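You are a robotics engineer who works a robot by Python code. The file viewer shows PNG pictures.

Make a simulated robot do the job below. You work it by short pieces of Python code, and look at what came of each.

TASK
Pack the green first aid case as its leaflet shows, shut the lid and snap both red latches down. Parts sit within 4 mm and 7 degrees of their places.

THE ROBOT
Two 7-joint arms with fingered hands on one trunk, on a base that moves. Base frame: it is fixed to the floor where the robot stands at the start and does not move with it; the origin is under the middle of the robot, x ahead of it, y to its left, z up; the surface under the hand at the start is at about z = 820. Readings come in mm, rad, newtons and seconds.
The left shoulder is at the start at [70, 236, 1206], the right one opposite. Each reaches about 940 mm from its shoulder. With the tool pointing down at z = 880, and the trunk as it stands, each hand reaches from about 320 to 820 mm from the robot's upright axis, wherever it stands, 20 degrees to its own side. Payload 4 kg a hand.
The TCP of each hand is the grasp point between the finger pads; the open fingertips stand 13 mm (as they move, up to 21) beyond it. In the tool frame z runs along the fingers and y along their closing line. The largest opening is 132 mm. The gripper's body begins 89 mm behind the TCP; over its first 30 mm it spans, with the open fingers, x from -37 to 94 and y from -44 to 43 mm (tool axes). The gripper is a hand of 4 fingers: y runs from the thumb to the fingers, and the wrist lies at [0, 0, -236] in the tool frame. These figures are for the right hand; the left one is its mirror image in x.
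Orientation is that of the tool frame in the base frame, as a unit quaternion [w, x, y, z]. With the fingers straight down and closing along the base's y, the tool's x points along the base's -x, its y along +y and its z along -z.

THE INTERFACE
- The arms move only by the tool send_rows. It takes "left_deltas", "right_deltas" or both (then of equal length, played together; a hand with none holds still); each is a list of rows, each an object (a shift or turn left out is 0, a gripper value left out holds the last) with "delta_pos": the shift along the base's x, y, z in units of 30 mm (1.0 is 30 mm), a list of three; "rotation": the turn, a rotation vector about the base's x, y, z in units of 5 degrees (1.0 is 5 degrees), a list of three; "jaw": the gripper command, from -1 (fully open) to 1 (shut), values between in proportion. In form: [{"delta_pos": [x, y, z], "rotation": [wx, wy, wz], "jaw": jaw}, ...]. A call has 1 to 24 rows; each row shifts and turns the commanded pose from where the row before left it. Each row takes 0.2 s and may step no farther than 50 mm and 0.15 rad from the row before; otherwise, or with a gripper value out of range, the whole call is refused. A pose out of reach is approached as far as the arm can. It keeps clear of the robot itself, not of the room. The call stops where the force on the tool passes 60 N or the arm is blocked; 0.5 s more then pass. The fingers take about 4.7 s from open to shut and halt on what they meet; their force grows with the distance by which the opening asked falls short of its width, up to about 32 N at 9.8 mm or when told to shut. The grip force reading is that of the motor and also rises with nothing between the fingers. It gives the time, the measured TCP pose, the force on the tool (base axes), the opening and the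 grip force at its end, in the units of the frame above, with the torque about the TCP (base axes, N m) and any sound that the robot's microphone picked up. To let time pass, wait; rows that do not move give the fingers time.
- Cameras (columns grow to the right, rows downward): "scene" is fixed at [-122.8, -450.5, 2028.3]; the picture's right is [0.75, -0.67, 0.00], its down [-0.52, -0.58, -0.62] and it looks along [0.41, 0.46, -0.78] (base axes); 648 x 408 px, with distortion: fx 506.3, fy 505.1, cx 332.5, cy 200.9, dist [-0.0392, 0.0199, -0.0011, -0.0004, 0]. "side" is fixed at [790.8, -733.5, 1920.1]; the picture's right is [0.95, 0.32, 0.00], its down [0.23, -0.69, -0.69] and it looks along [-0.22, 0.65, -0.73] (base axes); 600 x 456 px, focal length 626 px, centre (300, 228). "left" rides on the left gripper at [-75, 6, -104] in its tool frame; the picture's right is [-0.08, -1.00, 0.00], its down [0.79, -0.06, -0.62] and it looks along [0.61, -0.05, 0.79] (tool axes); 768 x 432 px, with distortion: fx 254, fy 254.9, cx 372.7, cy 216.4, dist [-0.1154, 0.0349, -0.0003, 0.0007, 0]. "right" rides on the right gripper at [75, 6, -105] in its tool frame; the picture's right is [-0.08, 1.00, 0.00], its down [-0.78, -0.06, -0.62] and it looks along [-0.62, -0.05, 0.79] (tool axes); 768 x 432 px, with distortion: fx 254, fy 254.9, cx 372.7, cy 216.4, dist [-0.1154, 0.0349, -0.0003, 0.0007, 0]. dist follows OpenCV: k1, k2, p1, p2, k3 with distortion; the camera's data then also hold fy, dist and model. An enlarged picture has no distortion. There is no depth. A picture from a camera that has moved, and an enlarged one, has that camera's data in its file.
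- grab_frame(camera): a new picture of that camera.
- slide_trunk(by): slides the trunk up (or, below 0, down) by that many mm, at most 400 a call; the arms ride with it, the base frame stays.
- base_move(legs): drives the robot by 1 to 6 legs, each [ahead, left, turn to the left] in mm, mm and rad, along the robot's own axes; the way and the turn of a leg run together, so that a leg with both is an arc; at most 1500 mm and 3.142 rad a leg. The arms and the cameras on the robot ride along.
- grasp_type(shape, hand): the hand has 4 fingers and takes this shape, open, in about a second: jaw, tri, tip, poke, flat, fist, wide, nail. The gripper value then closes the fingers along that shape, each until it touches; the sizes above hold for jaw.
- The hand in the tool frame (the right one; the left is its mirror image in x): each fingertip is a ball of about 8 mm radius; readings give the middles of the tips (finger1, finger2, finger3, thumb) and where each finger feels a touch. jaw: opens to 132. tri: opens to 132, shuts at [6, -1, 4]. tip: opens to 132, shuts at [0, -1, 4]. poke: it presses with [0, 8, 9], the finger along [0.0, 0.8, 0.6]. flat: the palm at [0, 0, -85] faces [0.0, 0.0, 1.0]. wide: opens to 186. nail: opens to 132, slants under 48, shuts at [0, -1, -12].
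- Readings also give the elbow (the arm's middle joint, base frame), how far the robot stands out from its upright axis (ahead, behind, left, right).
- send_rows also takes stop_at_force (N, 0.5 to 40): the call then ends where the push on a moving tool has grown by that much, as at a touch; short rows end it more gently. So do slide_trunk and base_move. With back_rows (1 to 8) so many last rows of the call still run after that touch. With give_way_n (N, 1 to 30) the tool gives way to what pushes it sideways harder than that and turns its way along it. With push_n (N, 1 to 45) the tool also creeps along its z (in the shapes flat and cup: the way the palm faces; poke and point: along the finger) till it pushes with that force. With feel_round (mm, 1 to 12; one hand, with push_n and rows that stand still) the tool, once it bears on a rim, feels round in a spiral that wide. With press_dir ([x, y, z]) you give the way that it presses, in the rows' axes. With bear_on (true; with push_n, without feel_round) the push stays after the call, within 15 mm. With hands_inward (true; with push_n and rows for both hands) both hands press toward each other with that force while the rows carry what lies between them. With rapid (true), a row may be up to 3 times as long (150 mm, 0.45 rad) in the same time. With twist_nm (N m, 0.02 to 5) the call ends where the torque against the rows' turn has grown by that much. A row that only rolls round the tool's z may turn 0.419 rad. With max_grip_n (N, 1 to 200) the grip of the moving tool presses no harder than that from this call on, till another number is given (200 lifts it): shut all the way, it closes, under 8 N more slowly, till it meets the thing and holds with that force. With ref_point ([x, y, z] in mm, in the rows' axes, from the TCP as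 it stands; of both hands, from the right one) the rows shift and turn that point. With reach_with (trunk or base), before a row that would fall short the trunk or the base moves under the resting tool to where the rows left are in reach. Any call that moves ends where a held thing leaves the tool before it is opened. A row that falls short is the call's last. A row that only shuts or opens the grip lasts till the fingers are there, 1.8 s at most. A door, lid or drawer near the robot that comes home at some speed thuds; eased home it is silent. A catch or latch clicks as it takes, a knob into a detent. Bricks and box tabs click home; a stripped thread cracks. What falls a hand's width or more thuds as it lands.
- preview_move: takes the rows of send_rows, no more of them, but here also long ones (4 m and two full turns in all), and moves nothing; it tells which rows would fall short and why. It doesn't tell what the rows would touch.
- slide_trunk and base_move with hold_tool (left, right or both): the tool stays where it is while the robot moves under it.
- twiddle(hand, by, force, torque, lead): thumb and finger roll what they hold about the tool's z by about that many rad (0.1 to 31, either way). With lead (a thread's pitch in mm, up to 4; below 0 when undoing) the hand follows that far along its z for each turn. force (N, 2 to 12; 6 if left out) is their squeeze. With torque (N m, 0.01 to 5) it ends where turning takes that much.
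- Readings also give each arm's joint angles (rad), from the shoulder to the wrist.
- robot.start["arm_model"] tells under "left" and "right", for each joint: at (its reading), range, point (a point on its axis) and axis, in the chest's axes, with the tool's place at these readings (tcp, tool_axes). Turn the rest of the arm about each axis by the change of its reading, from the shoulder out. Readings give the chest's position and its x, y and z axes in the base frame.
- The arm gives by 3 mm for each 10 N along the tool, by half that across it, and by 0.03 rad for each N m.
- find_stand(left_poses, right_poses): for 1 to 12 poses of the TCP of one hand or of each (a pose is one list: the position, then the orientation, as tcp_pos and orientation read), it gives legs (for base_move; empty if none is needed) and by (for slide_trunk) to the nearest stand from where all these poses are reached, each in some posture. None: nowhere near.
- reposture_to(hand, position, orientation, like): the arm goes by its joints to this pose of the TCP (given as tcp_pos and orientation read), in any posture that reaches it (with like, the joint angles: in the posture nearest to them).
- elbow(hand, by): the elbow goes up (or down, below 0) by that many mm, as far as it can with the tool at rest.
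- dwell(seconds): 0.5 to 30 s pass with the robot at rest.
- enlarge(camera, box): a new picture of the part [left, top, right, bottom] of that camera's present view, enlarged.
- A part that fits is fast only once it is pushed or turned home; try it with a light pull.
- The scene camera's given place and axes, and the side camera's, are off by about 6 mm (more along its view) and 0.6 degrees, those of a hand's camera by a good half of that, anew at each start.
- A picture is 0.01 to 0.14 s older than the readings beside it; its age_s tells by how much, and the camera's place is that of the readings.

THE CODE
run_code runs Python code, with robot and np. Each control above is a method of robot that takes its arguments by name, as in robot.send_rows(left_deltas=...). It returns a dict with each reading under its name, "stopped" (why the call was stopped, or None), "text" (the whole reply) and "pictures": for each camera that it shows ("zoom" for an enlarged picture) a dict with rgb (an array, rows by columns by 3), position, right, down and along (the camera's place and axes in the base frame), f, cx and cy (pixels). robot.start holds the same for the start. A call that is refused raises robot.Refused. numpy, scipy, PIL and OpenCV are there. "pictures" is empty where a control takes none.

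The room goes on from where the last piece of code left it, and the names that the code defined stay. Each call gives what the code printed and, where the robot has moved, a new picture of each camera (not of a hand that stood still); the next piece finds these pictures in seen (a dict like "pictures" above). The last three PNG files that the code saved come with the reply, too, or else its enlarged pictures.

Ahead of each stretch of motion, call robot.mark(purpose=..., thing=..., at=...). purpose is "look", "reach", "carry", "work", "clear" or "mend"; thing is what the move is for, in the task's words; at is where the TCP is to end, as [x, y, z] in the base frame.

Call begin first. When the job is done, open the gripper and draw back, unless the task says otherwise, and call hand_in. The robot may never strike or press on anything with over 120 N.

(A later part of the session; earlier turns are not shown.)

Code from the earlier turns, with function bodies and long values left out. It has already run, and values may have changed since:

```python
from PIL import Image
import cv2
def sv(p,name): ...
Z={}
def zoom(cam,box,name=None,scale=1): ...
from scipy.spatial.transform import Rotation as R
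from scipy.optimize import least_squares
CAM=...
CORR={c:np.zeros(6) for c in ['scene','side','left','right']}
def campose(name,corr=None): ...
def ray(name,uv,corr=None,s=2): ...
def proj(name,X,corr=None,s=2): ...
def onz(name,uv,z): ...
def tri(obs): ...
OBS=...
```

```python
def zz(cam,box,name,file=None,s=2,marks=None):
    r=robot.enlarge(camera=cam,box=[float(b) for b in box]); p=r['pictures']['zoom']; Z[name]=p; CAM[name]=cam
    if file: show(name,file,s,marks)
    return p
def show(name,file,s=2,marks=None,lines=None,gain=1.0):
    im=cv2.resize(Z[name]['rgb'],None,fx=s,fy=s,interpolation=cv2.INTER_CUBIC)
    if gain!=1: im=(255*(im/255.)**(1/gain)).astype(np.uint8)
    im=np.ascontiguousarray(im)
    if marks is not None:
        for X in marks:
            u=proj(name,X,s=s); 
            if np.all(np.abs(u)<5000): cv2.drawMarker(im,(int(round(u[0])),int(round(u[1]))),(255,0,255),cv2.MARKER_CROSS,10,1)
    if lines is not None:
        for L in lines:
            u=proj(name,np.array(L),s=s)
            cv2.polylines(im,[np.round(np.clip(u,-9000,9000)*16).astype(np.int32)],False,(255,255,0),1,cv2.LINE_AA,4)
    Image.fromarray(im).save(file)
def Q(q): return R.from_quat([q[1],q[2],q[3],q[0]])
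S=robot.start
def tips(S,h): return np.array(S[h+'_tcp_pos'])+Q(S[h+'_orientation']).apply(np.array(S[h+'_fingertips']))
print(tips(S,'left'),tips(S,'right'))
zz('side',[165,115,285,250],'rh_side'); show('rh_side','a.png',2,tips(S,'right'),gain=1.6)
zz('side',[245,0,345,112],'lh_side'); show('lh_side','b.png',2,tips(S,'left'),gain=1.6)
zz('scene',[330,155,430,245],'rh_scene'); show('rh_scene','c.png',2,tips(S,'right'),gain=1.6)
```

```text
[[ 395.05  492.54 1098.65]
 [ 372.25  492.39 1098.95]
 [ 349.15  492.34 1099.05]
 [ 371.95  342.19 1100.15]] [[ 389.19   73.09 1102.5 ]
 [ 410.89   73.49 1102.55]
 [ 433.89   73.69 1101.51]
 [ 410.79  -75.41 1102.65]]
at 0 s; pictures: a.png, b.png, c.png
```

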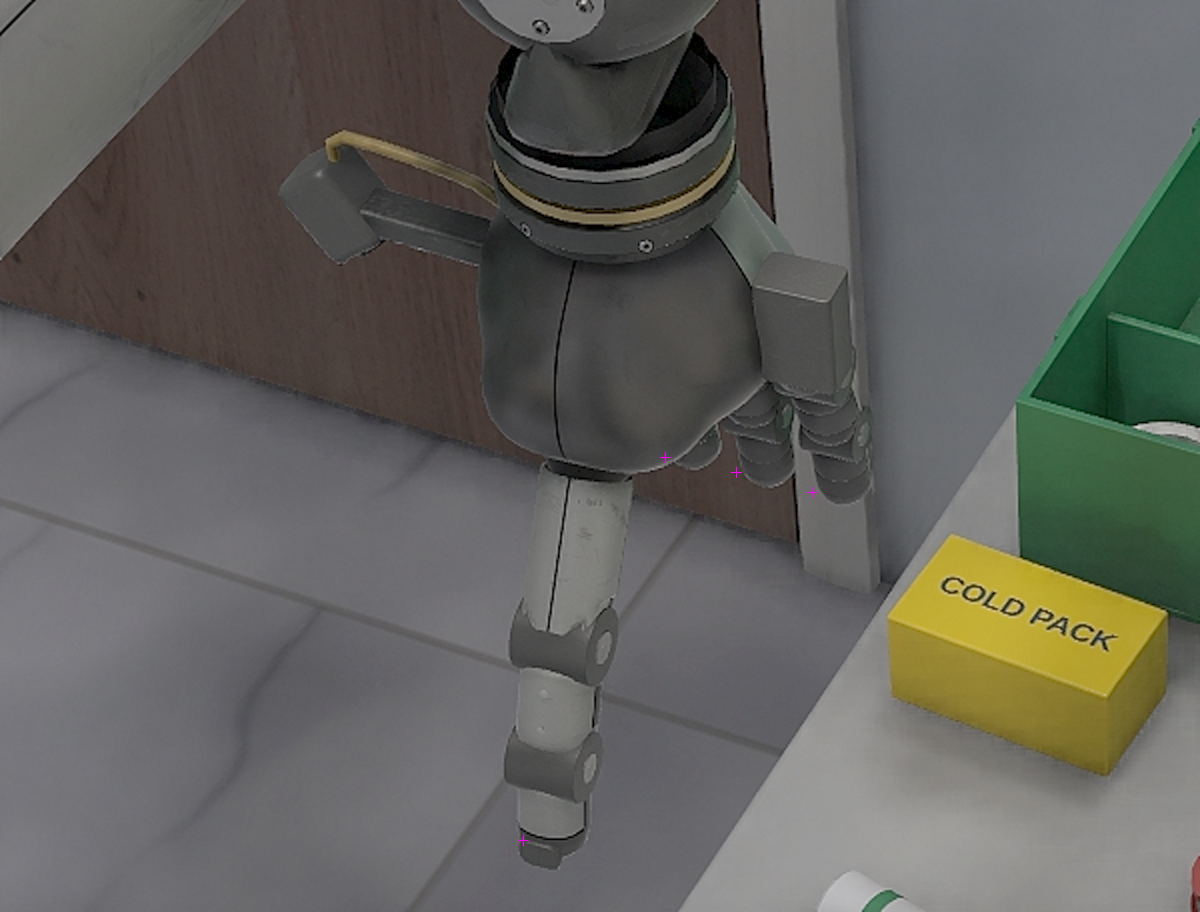

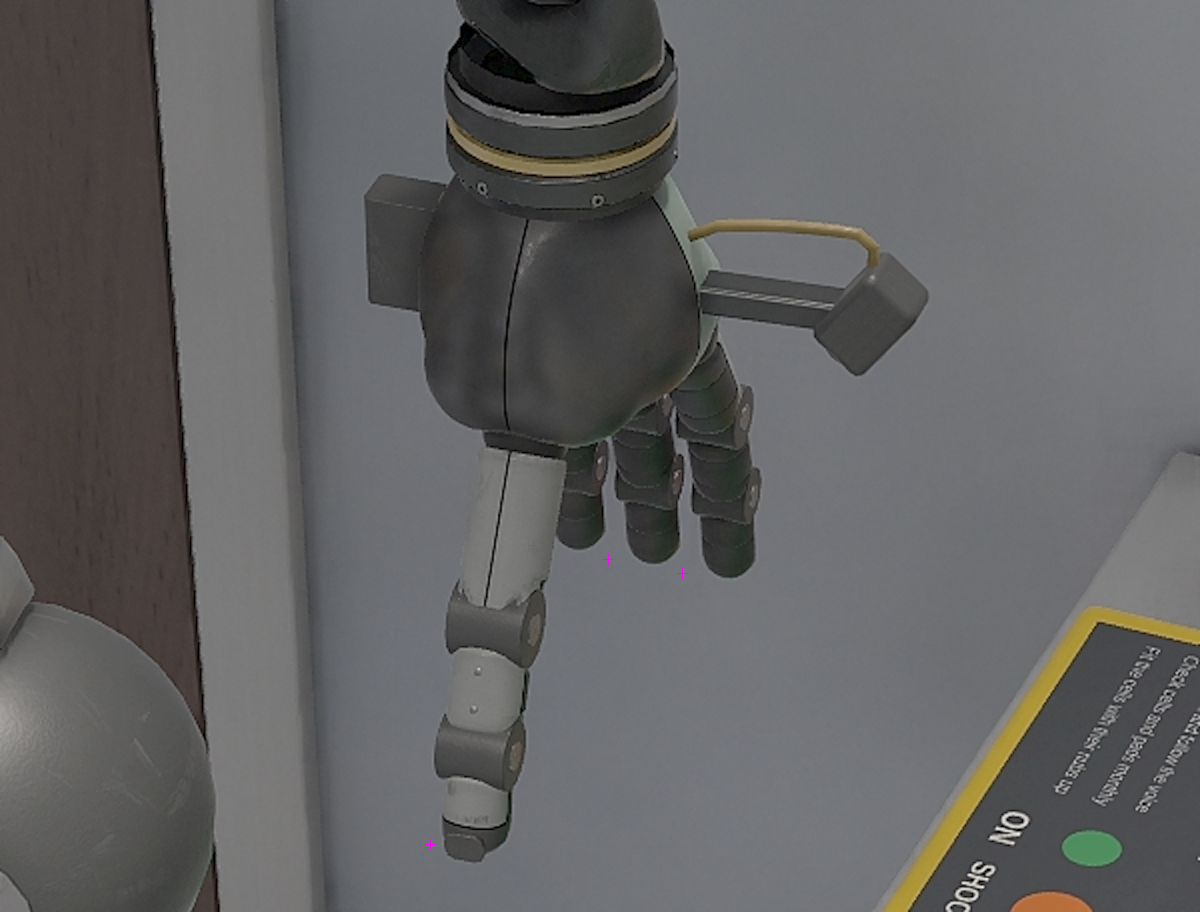

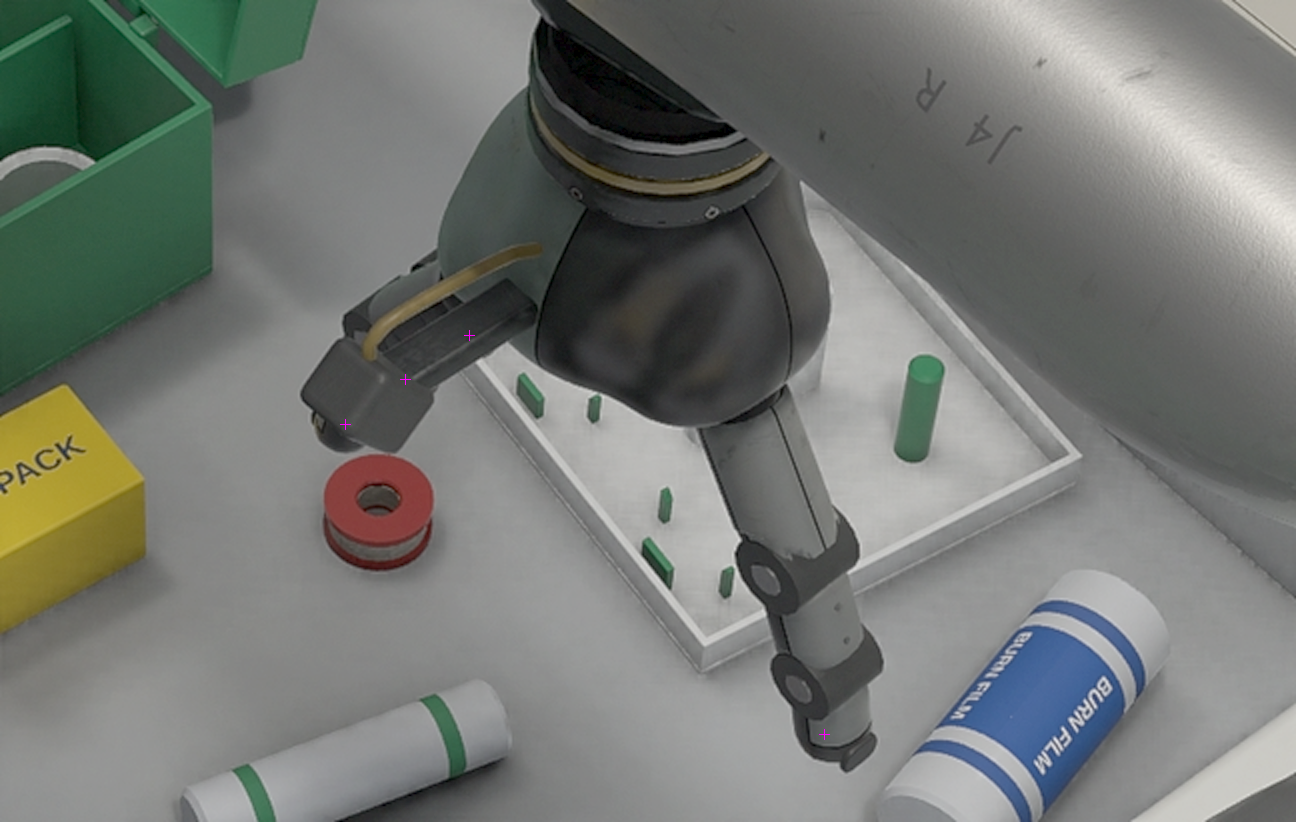

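```python
zz('right',[170,110,610,300],'rh_right'); show('rh_right','a.png',2,tips(S,'right'),gain=1.8)
zz('left',[150,100,590,290],'lh_left'); show('lh_left','b.png',2,tips(S,'left'),gain=1.8)
zz('right',[30,30,360,260],'or_right'); show('or_right','c.png',2,gain=1.2)
print(proj('case_scene',tips(S,'left')))
```

```text
[[237.01 -31.73]
 [174.53   2.12]
 [110.23  37.26]
 [480.68 268.4 ]]
at 0 s; pictures: a.png, b.png, c.png
```

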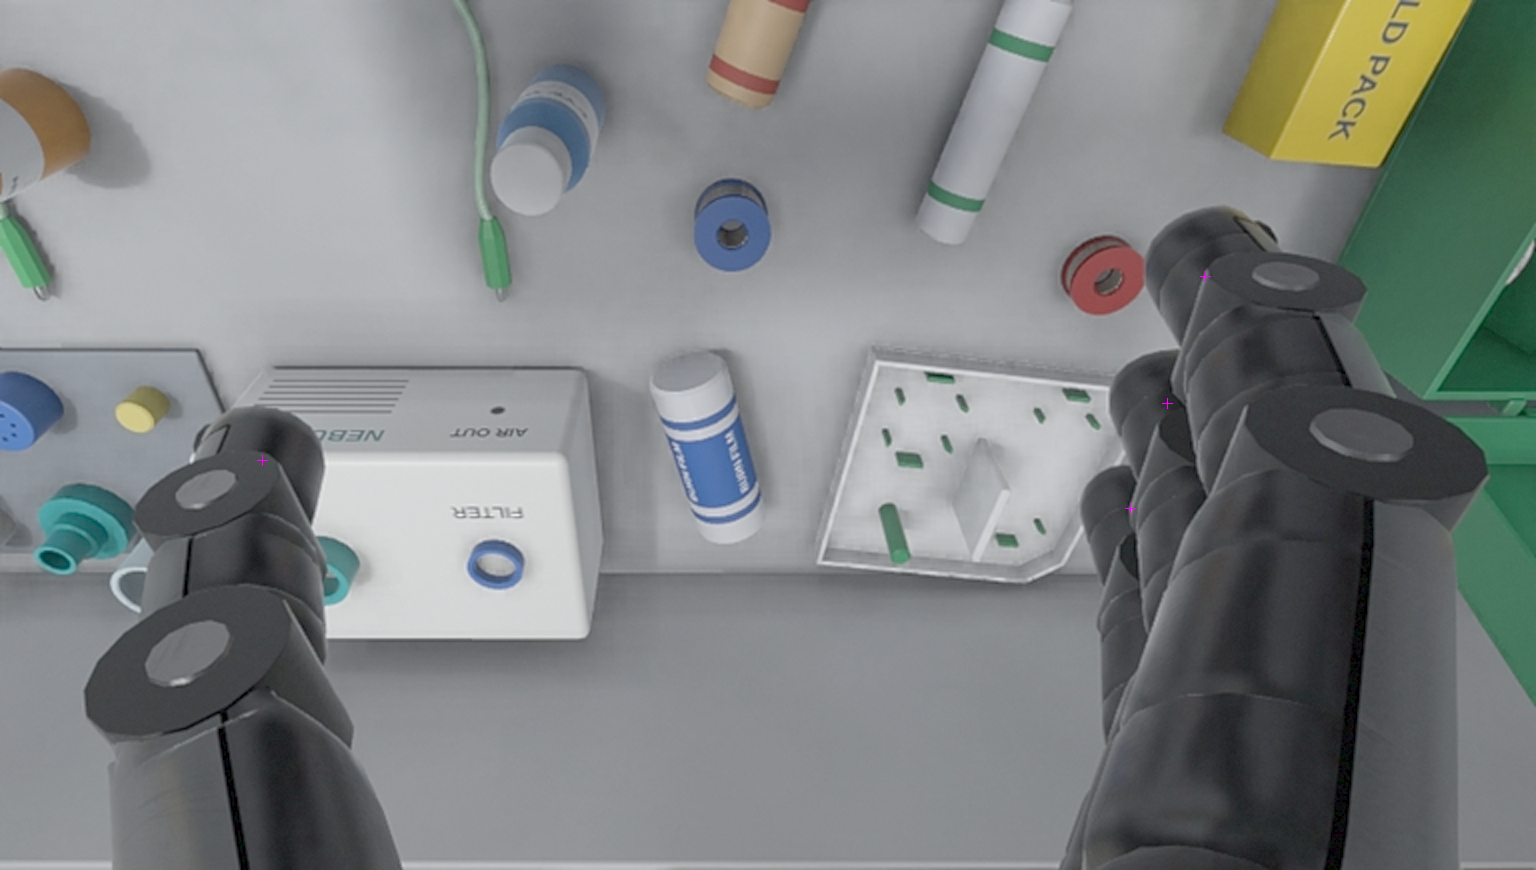

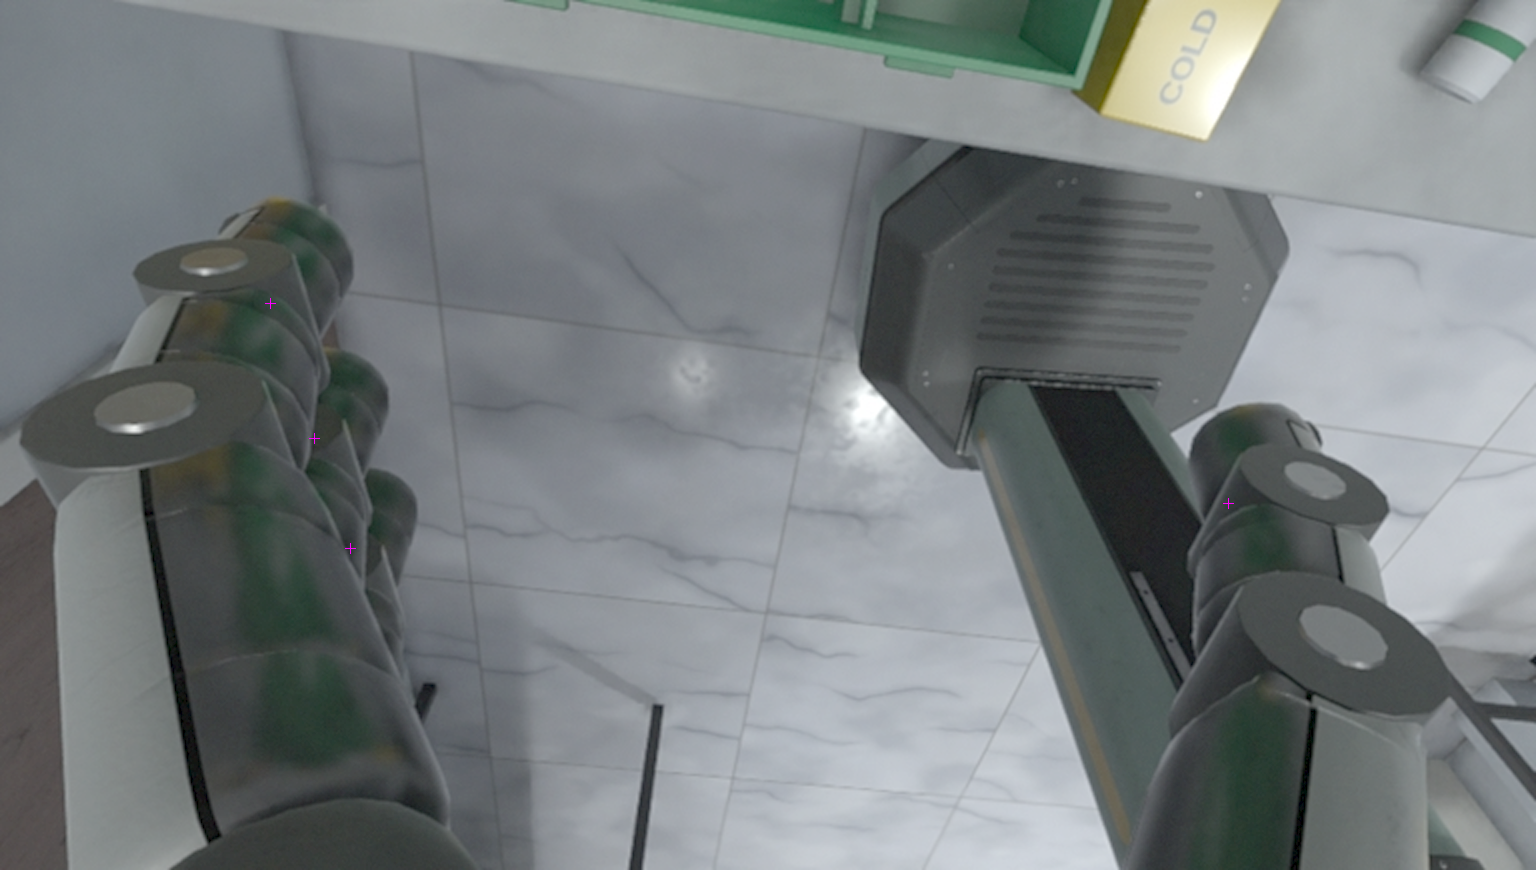

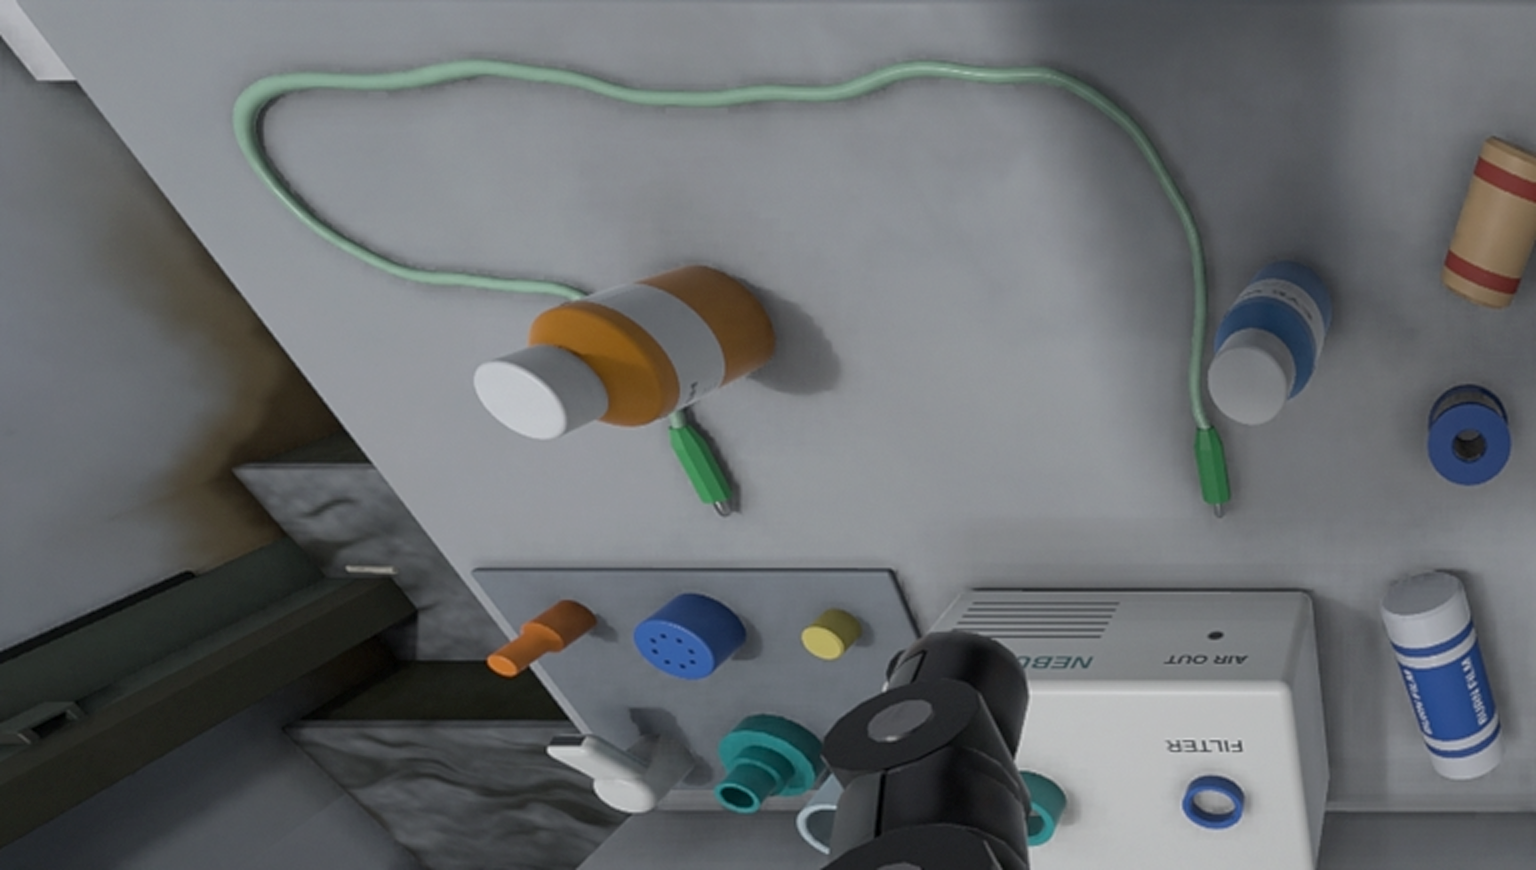

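```python
zz('scene',[430,280,590,390],'or_scene'); show('or_scene','a.png',2,gain=1.2)
zz('side',[230,300,380,452],'neb_side'); show('neb_side','b.png',2,gain=1.2)
zz('side',[340,55,440,150],'lid_side'); show('lid_side','c.png',2,gain=1.4)
```

```text
at 0 s; pictures: a.png, b.png, c.png
```

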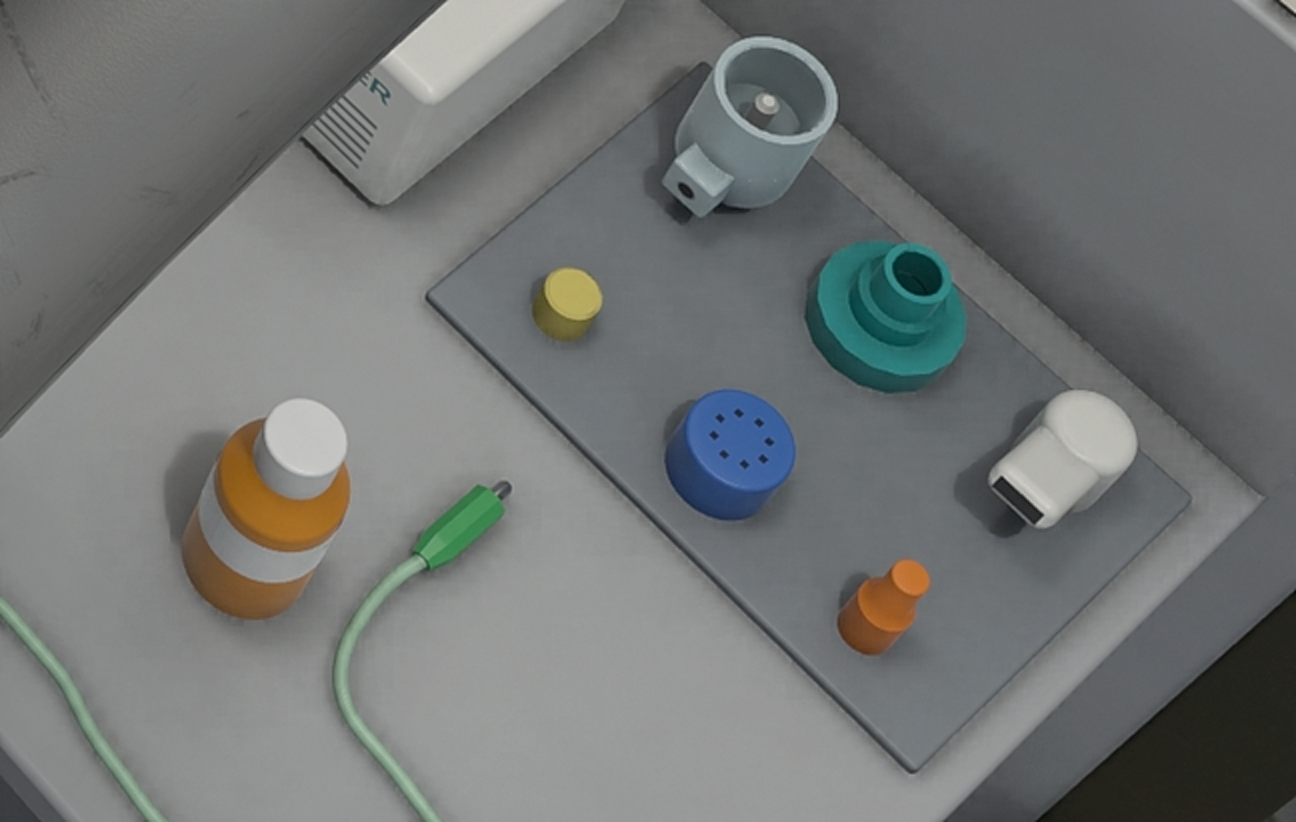

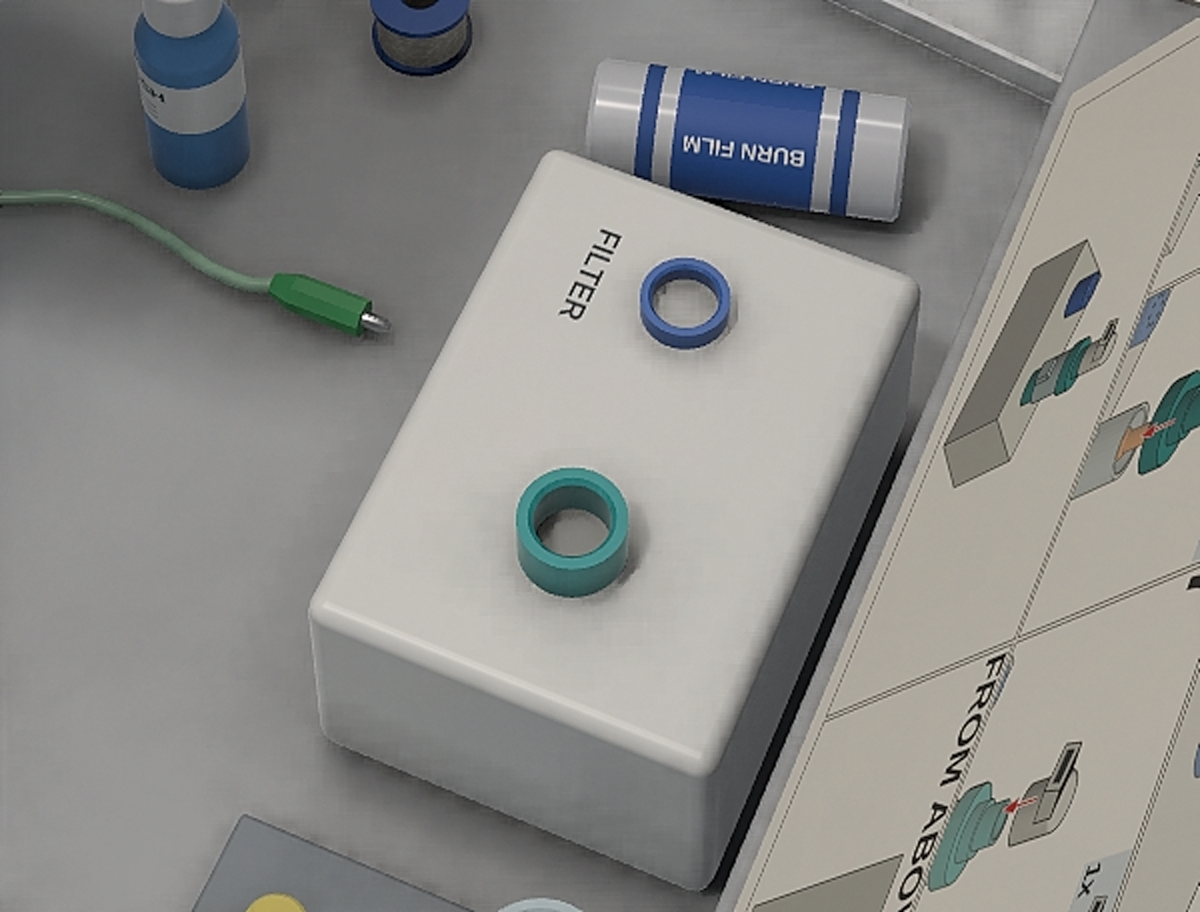

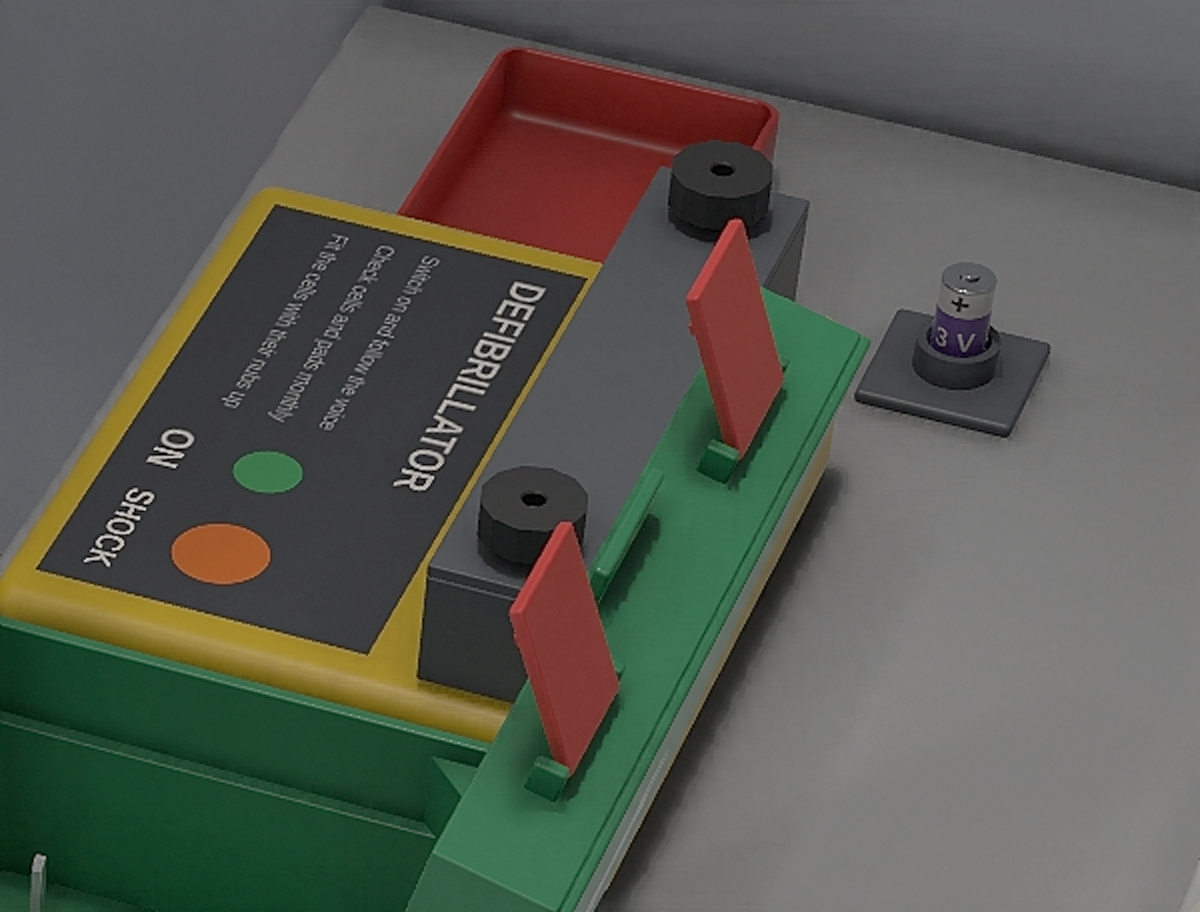

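```python
OBS.update({
'orange':{'or_side':(437,378),'or_scene':(306,436),'or_right':(519,400)},
'mat1':{'or_side':(1154,752),'or_scene':(427,296),'or_right':(890,571),'neb_side':(245,816)},
'mat2':{'or_scene':(913,768),'or_right':(474,571)},
'bcap':{'or_scene':(742,438),'or_right':(676,651)},
'ytop':{'or_scene':(573,293),'or_right':(824,641)},
'noz':{'or_scene':(910,578),'or_right':(504,665)},
'filt':{'neb_side':(685,297),'or_right':(1213,805)},
'dg':{'lid_side':(267,472),'case_scene':(169,71)},
'do':{'lid_side':(221,553),'case_scene':(232,133)},
'dc':{'lid_side':(37,570),'case_scene':(166,232)},
'dk':{'lid_side':(533,499),'lid_scene':(225,316)},
'post':{'tray_side':(751,557),'rh_scene':(926,368),'parts_right':(656,790)},
'tBR':{'rh_scene':(1083,455),'parts_right':(562,799)},
})
tl=tips(S,'left');tr=tips(S,'right')
ANCH=[('rh_side',(843,476),tr[2]),('rh_side',(767,461),tr[1]),('rh_side',(552,823),tr[3]),
('lh_side',(728,551),tl[0]),('lh_side',(652,537),tl[1]),('lh_side',(579,524),tl[2]),('lh_side',(476,821),tl[3]),
('rh_scene',(832,727),tr[3]),('rh_scene',(344,420),tr[0]),('case_scene',(483,267),tl[3])]
SIL=[]
for n,c,pts in [('rh_right',tr[0],[(1146,262),(1155,235),(1180,215),(1210,206)]),('rh_right',tr[1],[(1109,395),(1118,370),(1140,355),(1165,351)]),
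 ('rh_right',tr[2],[(1081,505),(1088,482),(1105,470),(1125,465)]),('rh_right',tr[3],[(324,462),(315,432),(290,413),(260,407)]),
 ('lh_left',tl[0],[(353,265),(345,238),(320,210),(285,199)]),('lh_left',tl[1],[(388,400),(380,372),(360,355),(335,348)]),
 ('lh_left',tl[2],[(416,510),(410,488),(393,473),(373,469)]),('lh_left',tl[3],[(1189,455),(1200,428),(1225,410),(1255,403)])]:
    th=int(np.allclose(c,tr[3]) or np.allclose(c,tl[3]))
    for p in pts: SIL.append((n,p,c,th))
EQZ=[['cFL','cFR','cBR'],['pFL','pFR','pBL','pBR'],['fFL','fBL'],['kFL','kFR','kBR','kBL'],['mat1','mat2'],['tFR','tBR']]
cams=['scene','side','left','right']
def BA(extra=None):
    global CORR,P,RT
    keys=list(OBS); X0=np.array([tri(OBS[k])[0] for k in keys])
    def unpack(x): return {c:x[6*i:6*i+6] for i,c in enumerate(cams)},x[24:26],dict(zip(keys,x[26:].reshape(-1,3)))
    def res(x):
        corr,rt,Pp=unpack(x); r=[]
        poses={}
        def ry(n,uv):
            if n not in poses: poses[n]=campose(n,corr)
            o,M=poses[n]; p=Z[n]
            d=M@np.array([((uv[0]+.5)/2-.5-p['cx'])/p['f'],((uv[1]+.5)/2-.5-p['cy'])/p['f'],1]); return o,d/np.linalg.norm(d)
        for c in cams:
            sp,sr=(5,.008) if c in('scene','side') else (2.5,.005)
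            r+=list(corr[c][:3]/np.array([sp,sp,sp*1.5]))+list(corr[c][3:]/sr)
        for k in keys:
            for n,uv in OBS[k].items():
                o,d=ry(n,uv); e=Pp[k]-o; r+=list((e-d*(e@d))/.5)
        for n,uv,X in ANCH:
            o,d=ry(n,uv); e=X-o; r+=list((e-d*(e@d))/1.0)
        for n,uv,X,th in SIL:
            o,d=ry(n,uv); e=X-o; r.append((np.linalg.norm(e-d*(e@d))-rt[th])/.7)
        r+=list((rt-8.3)/1)
        for g in EQZ:
            zs=np.array([Pp[k][2] for k in g]); r+=list((zs-zs.mean())/.3)
        if extra: r+=extra(Pp)
        return np.array(r)
    x0=np.concatenate([np.concatenate([CORR[c] for c in cams]),[8,9],X0.ravel()])
    s=least_squares(res,x0,loss='soft_l1',x_scale='jac',max_nfev=25)
    CORR,RT,P=unpack(s.x)
    for c in cams: print(c,CORR[c][:3],np.degrees(CORR[c][3:]))
    print(RT,s.cost)
BA()
for k,o in OBS.items(): print(k,*tri(o))
for n,uv,X in ANCH: print(n,proj(n,X)-uv)
```

```text
scene [-2.86 -1.35 -0.55] [-0.12  0.08  0.33]
side [-0.33 -1.07  4.21] [-0.23 -0.41 -0.34]
left [-2.85  6.43 -0.14] [-0.16 -0.02  0.19]
right [-0.35  0.66 -0.42] [ 0.05  0.14 -0.03]
[7.99 8.87] 22.30446862936719
cFL [412.46 557.75 909.5 ] [0.3, 0.3, 0.4]
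cFR [393.98 319.09 908.98] [0.3, 0.1, 0.3]
cBR [552.3  307.66 908.7 ] [0.5, 0.1, 0.6]
cBRb [552.44 308.22 824.89] [0.4, 0.4]
pFL [443.85 531.7  850.1 ] [0.3, 0.2, 0.2]
pFR [439.98 483.91 849.53] [0.1, 0.2, 0.3]
pBL [527.4  525.12 850.14] [0.2, 0.2]
pBR [523.5  477.39 849.33] [0.2, 0.2]
fFL [437.35 468.19 839.81] [0.1, 0.0, 0.0]
fBL [532.09 460.47 840.28] [0.0, 0.0]
kFL [377.84 292.65 862.52] [0.2, 0.1, 0.2]
kFR [371.39 246.83 862.8 ] [0.4, 0.2, 0.3]
kBR [457.12 234.67 862.57] [0.4, 0.3, 0.2]
kBL [463.47 280.4  862.86] [0.1, 0.1, 0.3, 0.4]
red [520.74 191.81 836.69] [0.0, 0.3, 0.2]
blue [479.21   7.22 846.28] [0.3, 0.3, 0.1]
eye [423.09 -63.94 923.75] [0.1, 0.1, 0.2]
tFR [556.61  78.93 837.87] [0.1, 0.6, 0.5]
lidR0 [558.69 306.75 914.62] [0.0, 0.0]
lidR1 [ 596.35  306.39 1066.86] [0.2, 0.2]
lidR0t [590.25 304.65 906.65] [0.2, 0.2]
orange [ 409.9  -303.18  923.84] [0.2, 0.2, 0.2]
mat1 [ 530.75 -285.64  824.04] [0.3, 0.4, 0.1, 0.1]
mat2 [ 514.92 -492.86  824.28] [0.0, 0.0]
bcap [ 552.62 -391.88  851.4 ] [0.0, 0.0]
ytop [ 557.13 -321.88  844.48] [0.4, 0.4]
noz [ 541.86 -456.41  871.11] [0.2, 0.2]
filt [ 617.19 -123.14  915.38] [0.0, 0.0]
dg [465.45 682.42 882.18] [0.0, 0.0]
do [463.41 640.85 882.1 ] [0.0, 0.0]
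dc [416.45 614.96 883.03] [0.0, 0.0]
dk [554.84 617.78 938.16] [0.1, 0.1]
post [672.23  94.64 867.5 ] [0.2, 0.2, 0.4]
tBR [703.13  49.07 838.55] [0.0, 0.0]
rh_side [1.13 0.15]
rh_side [ 1.03 -5.07]
rh_side [0.43 0.45]
lh_side [-0.06  0.6 ]
lh_side [ 1.19 -0.11]
lh_side [-0.92 -1.48]
lh_side [-2.96  1.82]
rh_scene [-1.33 -0.88]
rh_scene [ 5.46 -1.17]
case_scene [-1.39  0.07]
at 0 s; pictures: none, as the robot has not moved
```

```python
cyaw=np.radians(-4.45); CO=np.array([394.0,319.3,0]); RC=R.from_euler('z',cyaw)
def c2w(p): return CO+RC.apply(np.array(p,float))
def w2c(p): return RC.inv().apply(np.array(p,float)-CO)
for k in ['cFL','cFR','cBR','pFL','pFR','pBL','pBR','fFL','fBL','lidR0','lidR1','lidR0t']: print(k,w2c(P[k]))
def T(o):
    X,e=tri(o); return X,w2c(X),e
print('divider front top',*T({'case_side':(327,410),'case_left':(827,378)}))
print('divider back top',*T({'case_scene':(897,383),'parts_right':(1406,581)}))
print('ledge L front inner',*T({'case_side':(511,154),'case_left':(214,264),'case_scene':(307,326)}))
print('ledge L front outer',*T({'case_side':(515,145),'case_left':(196,263)}))
print('endstop F left',*T({'case_side':(517,296),'case_left':(363,211)}))
print('endstop F right',*T({'case_side':(492,333),'case_left':(440,224)}))
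print('endstop B left',*T({'case_side':(836,384),'case_scene':(638,293)}))
print('endstop B right',*T({'case_side':(816,422),'case_scene':(672,325)}))
print('frame FR outer',w2c(onz('case_left',(755,223),840)))
print('frame FR inner',w2c(onz('case_left',(746,211),840)))
print('frame FL inner',w2c(onz('case_left',(567,174),840)))
print('frame BL inner',w2c(onz('case_scene',(707,402),840)))
print('case FR inner',w2c(onz('case_left',(1102,442),909)),'FL inner',w2c(onz('case_left',(148,271),909)))
print('corner block',*T({'case_side':(897,189),'case_scene':(583,120)}))
print('latchR tip r',*T({'lid_side':(517,612),'lid_scene':(738,275)}))
print('latchR tip l',*T({'lid_side':(562,524),'lid_scene':(683,227)}))
print('latchL tip r',*T({'lid_side':(693,297),'lid_scene':(530,95)}))
print('latchL tip l',*T({'lid_side':(736,221),'lid_scene':(480,53)}))
print('latchR base r',*T({'lid_side':(567,775),'lid_scene':(767,337)}))
print('latchL base r',*T({'lid_side':(738,458),'lid_scene':(563,160)}))
print('lip r',*T({'lid_side':(599,574),'lid_scene':(645,252)}))
print('lip l',*T({'lid_side':(656,468),'lid_scene':(579,193)}))
print('lid top L',*T({'lid_side':(868,337),'lid_scene':(487,79)}))
def ortho(name,z,x0,x1,y0,y1,ppm=5,fr=None,gain=1.3,grid=10):
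    # picture: up=+x, left=+y
    xs=x1-(np.arange(int((x1-x0)*ppm)))/ppm; ys=y1-(np.arange(int((y1-y0)*ppm)))/ppm
    Yg,Xg=np.meshgrid(ys,xs); Pt=np.stack([Xg,Yg,np.full_like(Xg,z)],-1).reshape(-1,3)
    if fr: Pt=fr(Pt)
    u=proj(name,Pt,s=1).reshape(Xg.shape+(2,)).astype(np.float32)
    im=cv2.remap(Z[name]['rgb'],u[...,0],u[...,1],cv2.INTER_CUBIC)
    im=np.ascontiguousarray((255*(im/255.)**(1/gain)).astype(np.uint8))
    if grid:
        ov=im.copy()
        for x in range(int(np.ceil(x0/grid))*grid,int(x1)+1,grid):
            r=int(round((x1-x)*ppm)); cv2.line(ov,(0,r),(im.shape[1],r),(255,255,0),1); cv2.putText(im,str(x),(0,r-2),0,.4,(255,0,255),1);cv2.putText(ov,str(x),(0,r-2),0,.4,(255,0,255),1)
        for y in range(int(np.ceil(y0/grid))*grid,int(y1)+1,grid):
            c=int(round((y1-y)*ppm)); cv2.line(ov,(c,0),(c,im.shape[0]),(255,255,0),1); cv2.putText(im,str(y),(c+2,12),0,.4,(255,0,255),1);cv2.putText(ov,str(y),(c+2,12),0,.4,(255,0,255),1)
        im=cv2.addWeighted(im,.75,ov,.25,0)
    return im
def savel(ims,f): Image.fromarray(np.concatenate(ims,1)).save(f)
def fitcircle(obs,z=None,x0=None,r=None):
    pts=[(n,uv) for n,l in obs.items() for uv in l]
    def f(x):
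        zz_=x[2] if z is None else z; rr=x[3] if r is None else r
        return [np.linalg.norm(onz(n,uv,zz_)[:2]-x[:2])-rr for n,uv in pts]
    z0=z or 860; c=np.mean([onz(n,uv,z0) for n,uv in pts],0)
    s=least_squares(f,x0 or [c[0],c[1],z0,r or 20]); return s.x,np.abs(s.fun).max()
x,e=fitcircle({'case_left':[(990,94),(1050,120),(1078,195),(1055,280),(965,339),(900,300),(879,230),(905,145)],'case_scene':[(614,660),(640,623),(690,609),(735,618)],'case_side':[(360,539),(400,534),(440,547),(467,570)]}); print('ringF',x,e,w2c(x[:3]))
zr=x[2]
x,e=fitcircle({'case_left':[(990,116),(1040,140),(1057,200),(1035,275),(965,317),(915,290),(896,230),(920,155)]},z=zr); print('ringF in',x,e,w2c(x[:3]))
x,e=fitcircle({'case_scene':[(813,590),(807,565),(825,528),(870,513),(915,521)],'case_side':[(597,609),(630,607),(660,617),(681,636)]}); print('ringB',x,e,w2c(x[:3]))
x,e=fitcircle({'case_scene':[(813,590),(807,565),(825,528),(870,513),(915,521)],'case_side':[(597,609),(630,607),(660,617),(681,636)]},z=zr); print('ringB',x,e,w2c(x[:3]))
```

```text
cFL [ -0.09 239.43 909.1 ]
cFR [ -0.    -0.22 909.03]
cBR [158.68   0.44 909.  ]
pFL [ 33.22 215.79 849.81]
pFR [ 33.05 167.58 849.73]
pBL [117.06 215.83 849.8 ]
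pBR [116.81 167.34 849.73]
fFL [ 31.67 151.74 839.96]
fBL [126.75 151.66 840.01]
lidR0 [165.17   0.27 914.62]
lidR1 [ 202.74    2.83 1066.86]
lidR0t [196.8    0.63 906.64]
divider front top [403.93 392.57 891.95] [  4.21  73.82 891.95] [0.1, 0.1]
divider back top [552.84 380.13 893.53] [153.64  72.97 893.53] [0.2, 0.2]
ledge L front inner [419.21 542.   888.83] [  7.86 223.99 888.83] [2.5, 5.1, 4.5]
ledge L front outer [415.36 554.24 880.06] [  3.07 235.89 880.06] [0.0, 0.0]
endstop F left [427.8  519.76 845.01] [ 18.14 202.47 845.01] [0.1, 0.1]
endstop F right [426.08 498.89 844.96] [ 18.05 181.53 844.96] [0.3, 0.3]
endstop B left [541.29 510.43 845.54] [132.02 201.98 845.54] [0.3, 0.3]
endstop B right [540.08 489.65 845.82] [132.42 181.17 845.82] [0.3, 0.3]
frame FR outer [ 31.69  95.88 840.  ]
frame FR inner [ 33.95  98.83 840.  ]
frame FL inner [ 34.42 148.42 840.  ]
frame BL inner [123.83 147.99 840.  ]
case FR inner [  3.04   3.93 909.  ] FL inner [  3.08 236.15 909.  ]
corner block [548.29 543.49 903.11] [136.43 235.48 903.11] [0.3, 0.3]
latchR tip r [ 602.34  341.52 1108.85] [ 205.99   38.32 1108.85] [0.3, 0.3]
latchR tip l [ 604.39  374.21 1110.18] [ 205.5    71.07 1110.18] [0.2, 0.2]
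latchL tip r [ 612.47  471.47 1109.84] [ 206.01  168.66 1109.84] [0.6, 0.6]
latchL tip l [ 615.13  504.75 1109.89] [ 206.08  202.05 1109.89] [0.2, 0.2]
latchR base r [ 618.08  341.94 1068.1 ] [ 221.65   39.95 1068.1 ] [1.1, 1.1]
latchL base r [ 628.42  472.3  1068.37] [ 221.85  170.73 1068.37] [1.3, 1.3]
lip r [ 609.57  402.18 1077.89] [ 208.49   99.36 1077.89] [0.0, 0.0]
lip l [ 612.93  444.71 1079.04] [ 208.54  142.02 1079.04] [0.2, 0.2]
lid top L [ 646.14  541.11 1060.5 ] [ 234.17  240.7  1060.5 ] [0.1, 0.1]
ringF [438.12 354.25 858.6   25.93] 0.5620317006639581 [ 41.27  38.26 858.6 ]
ringF in [438.55 354.74 858.6   21.24] 0.32261511619239513 [ 41.66  38.79 858.6 ]
ringB [513.37 347.94 858.48  23.15] 0.4979010490748479 [116.79  37.82 858.48]
ringB [513.33 347.83 858.59  23.16] 0.516741938492558 [116.76  37.7  858.59]
at 0 s; pictures: none, as the robot has not moved
```

```python
def w2t(X,S,h='left'): return Q(S[h+'_orientation']).inv().apply(np.array(X)-np.array(S[h+'_tcp_pos']))
for n,o in {'thumb mid':{'lh_side':(534,634),'lh_left':(1343,635)},'thumb dist':{'lh_side':(517,764),'lh_left':(1314,480)},'f mid':{'lh_side':(745,414),'lh_left':(145,407)},'f dist':{'lh_side':(753,494),'lh_left':(213,261)}}.items():
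    X,e=tri(o); print(n,w2t(X,S),e)
def linedist(n,uv,c,ax):
    o,d=ray(n,uv); m=np.cross(d,ax); m/=np.linalg.norm(m); return abs((c-o)@m)
def fitlying(obs,c0,yaw0,r0):
    def f(x):
        ax=np.array([np.cos(x[2]),np.sin(x[2]),0]); c=np.array([c0[0],x[0],x[1]])
        return [linedist(n,uv,c,ax)-x[3] for n,l in obs.items() for uv in l]
    s=least_squares(f,[c0[1],c0[2],np.radians(yaw0),r0]); x=s.x
    return np.array([c0[0],x[0],x[1]]),np.degrees(x[2]),x[3],np.abs(s.fun).max()
def fitvert(obs,c0,r0):
    def f(x): return [linedist(n,uv,np.array([x[0],x[1],850]),np.array([0,0,1.]))-x[2] for n,l in obs.items() for uv in l]
    s=least_squares(f,[c0[0],c0[1],r0]); return s.x,np.abs(s.fun).max()
print('film',fitlying({'parts_side':[(760,626),(1080,667),(840,805),(1080,833)],'parts_scene':[(860,275),(975,138),(958,362),(1073,217)],'parts_right':[(386,637),(424,743),(470,606),(497,722)]},[610,0,842],15,22))
print('white',fitlying({'parts_side':[(425,119),(606,222),(384,202),(562,306)],'parts_scene':[(218,292),(397,225),(247,368),(425,300)],'parts_right':[(760,202),(690,376),(828,223),(749,395)]},[460,120,835],-15,14))
print('tan',fitlying({'parts_side':[(208,353),(290,417),(140,442),(222,509)],'parts_scene':[(374,534),(470,505),(402,627),(499,597)],'parts_right':[(474,136),(444,233),(554,169),(517,262)]},[405,20,835],-15,16))
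print('eye body',fitvert({'parts_side':[(100,610),(117,730),(241,600),(252,720)],'parts_scene':[(643,625),(631,710),(762,632)],'parts_right':[(208,300),(237,257),(306,350),(322,300)]},[423,-64],17))
print('eye cap',fitvert({'parts_side':[(108,530),(213,530)],'parts_scene':[(667,572),(757,578)]},[423,-64],14))
print('or body',fitvert({'or_side':[(355,530),(405,680),(592,460),(628,600)],'or_scene':[(213,465),(187,530),(345,510),(310,578)],'or_right':[(585,297),(680,269),(680,407),(750,375)]},[410,-303],20))
print('or cap',fitvert({'or_side':[(372,425),(521,390)],'or_scene':[(258,443),(342,465)],'or_right':[(530,348),(580,427)]},[410,-303],14))
print('red',fitcircle({'tray_side':[(119,153),(197,91),(277,152),(198,211)]},z=836.7),fitcircle({'tray_side':[(164,151),(197,124),(231,151),(198,175)]},z=836.7))
print('blue',fitcircle({'parts_side':[(413,536),(481,479),(549,533),(481,589)]},z=846.3))
savel([ortho('parts_side',842,540,690,-60,50,5),ortho('parts_scene',842,540,690,-60,50,5),ortho('parts_right',842,540,690,-60,50,5)],'a.png')
savel([ortho('parts_side',835,360,520,-10,160,3),ortho('parts_scene',835,360,520,-10,160,3),ortho('parts_right',835,360,520,-10,160,3)],'b.png')
savel([ortho('case_left',880,-10,70,-10,250,5,c2w)],'c.png')
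```

```text
thumb mid [-11.57 -58.06 -47.33] [0.4, 0.4]
thumb dist [-10.9  -72.21 -15.67] [0.8, 0.8]
f mid [-32.98  56.97 -51.25] [0.3, 0.3]
f dist [-31.7   69.36 -18.57] [0.1, 0.1]
film (array([610.  , -11.07, 842.12]), np.float64(9.715703538195447), np.float64(20.915689020548832), np.float64(1.3257312697834678))
white (array([460.  , 118.49, 830.74]), np.float64(-17.775501237252534), np.float64(13.168401042104161), np.float64(0.5071548643218833))
tan (array([405.  ,  20.53, 834.25]), np.float64(-23.750351512906207), np.float64(15.151988971954015), np.float64(0.635283955511202))
eye body (array([423.37, -64.08,  17.63]), np.float64(0.9280773700332574))
eye cap (array([423.13, -64.43,  12.95]), np.float64(0.11776049274883427))
or body (array([ 410.46, -303.19,   21.07]), np.float64(0.9001787790533271))
or cap (array([ 410.68, -303.83,   12.8 ]), np.float64(0.31928824088994645))
red (array([520.91, 191.86, 836.7 ,  18.12]), np.float64(0.1355989742886763)) (array([520.71, 192.14, 805.5 ,   7.7 ]), np.float64(0.06350859684228372))
blue (array([478.97,   7.34, 850.15,  18.04]), np.float64(0.026573939244684652))
at 0 s; pictures: a.png, b.png, c.png
```

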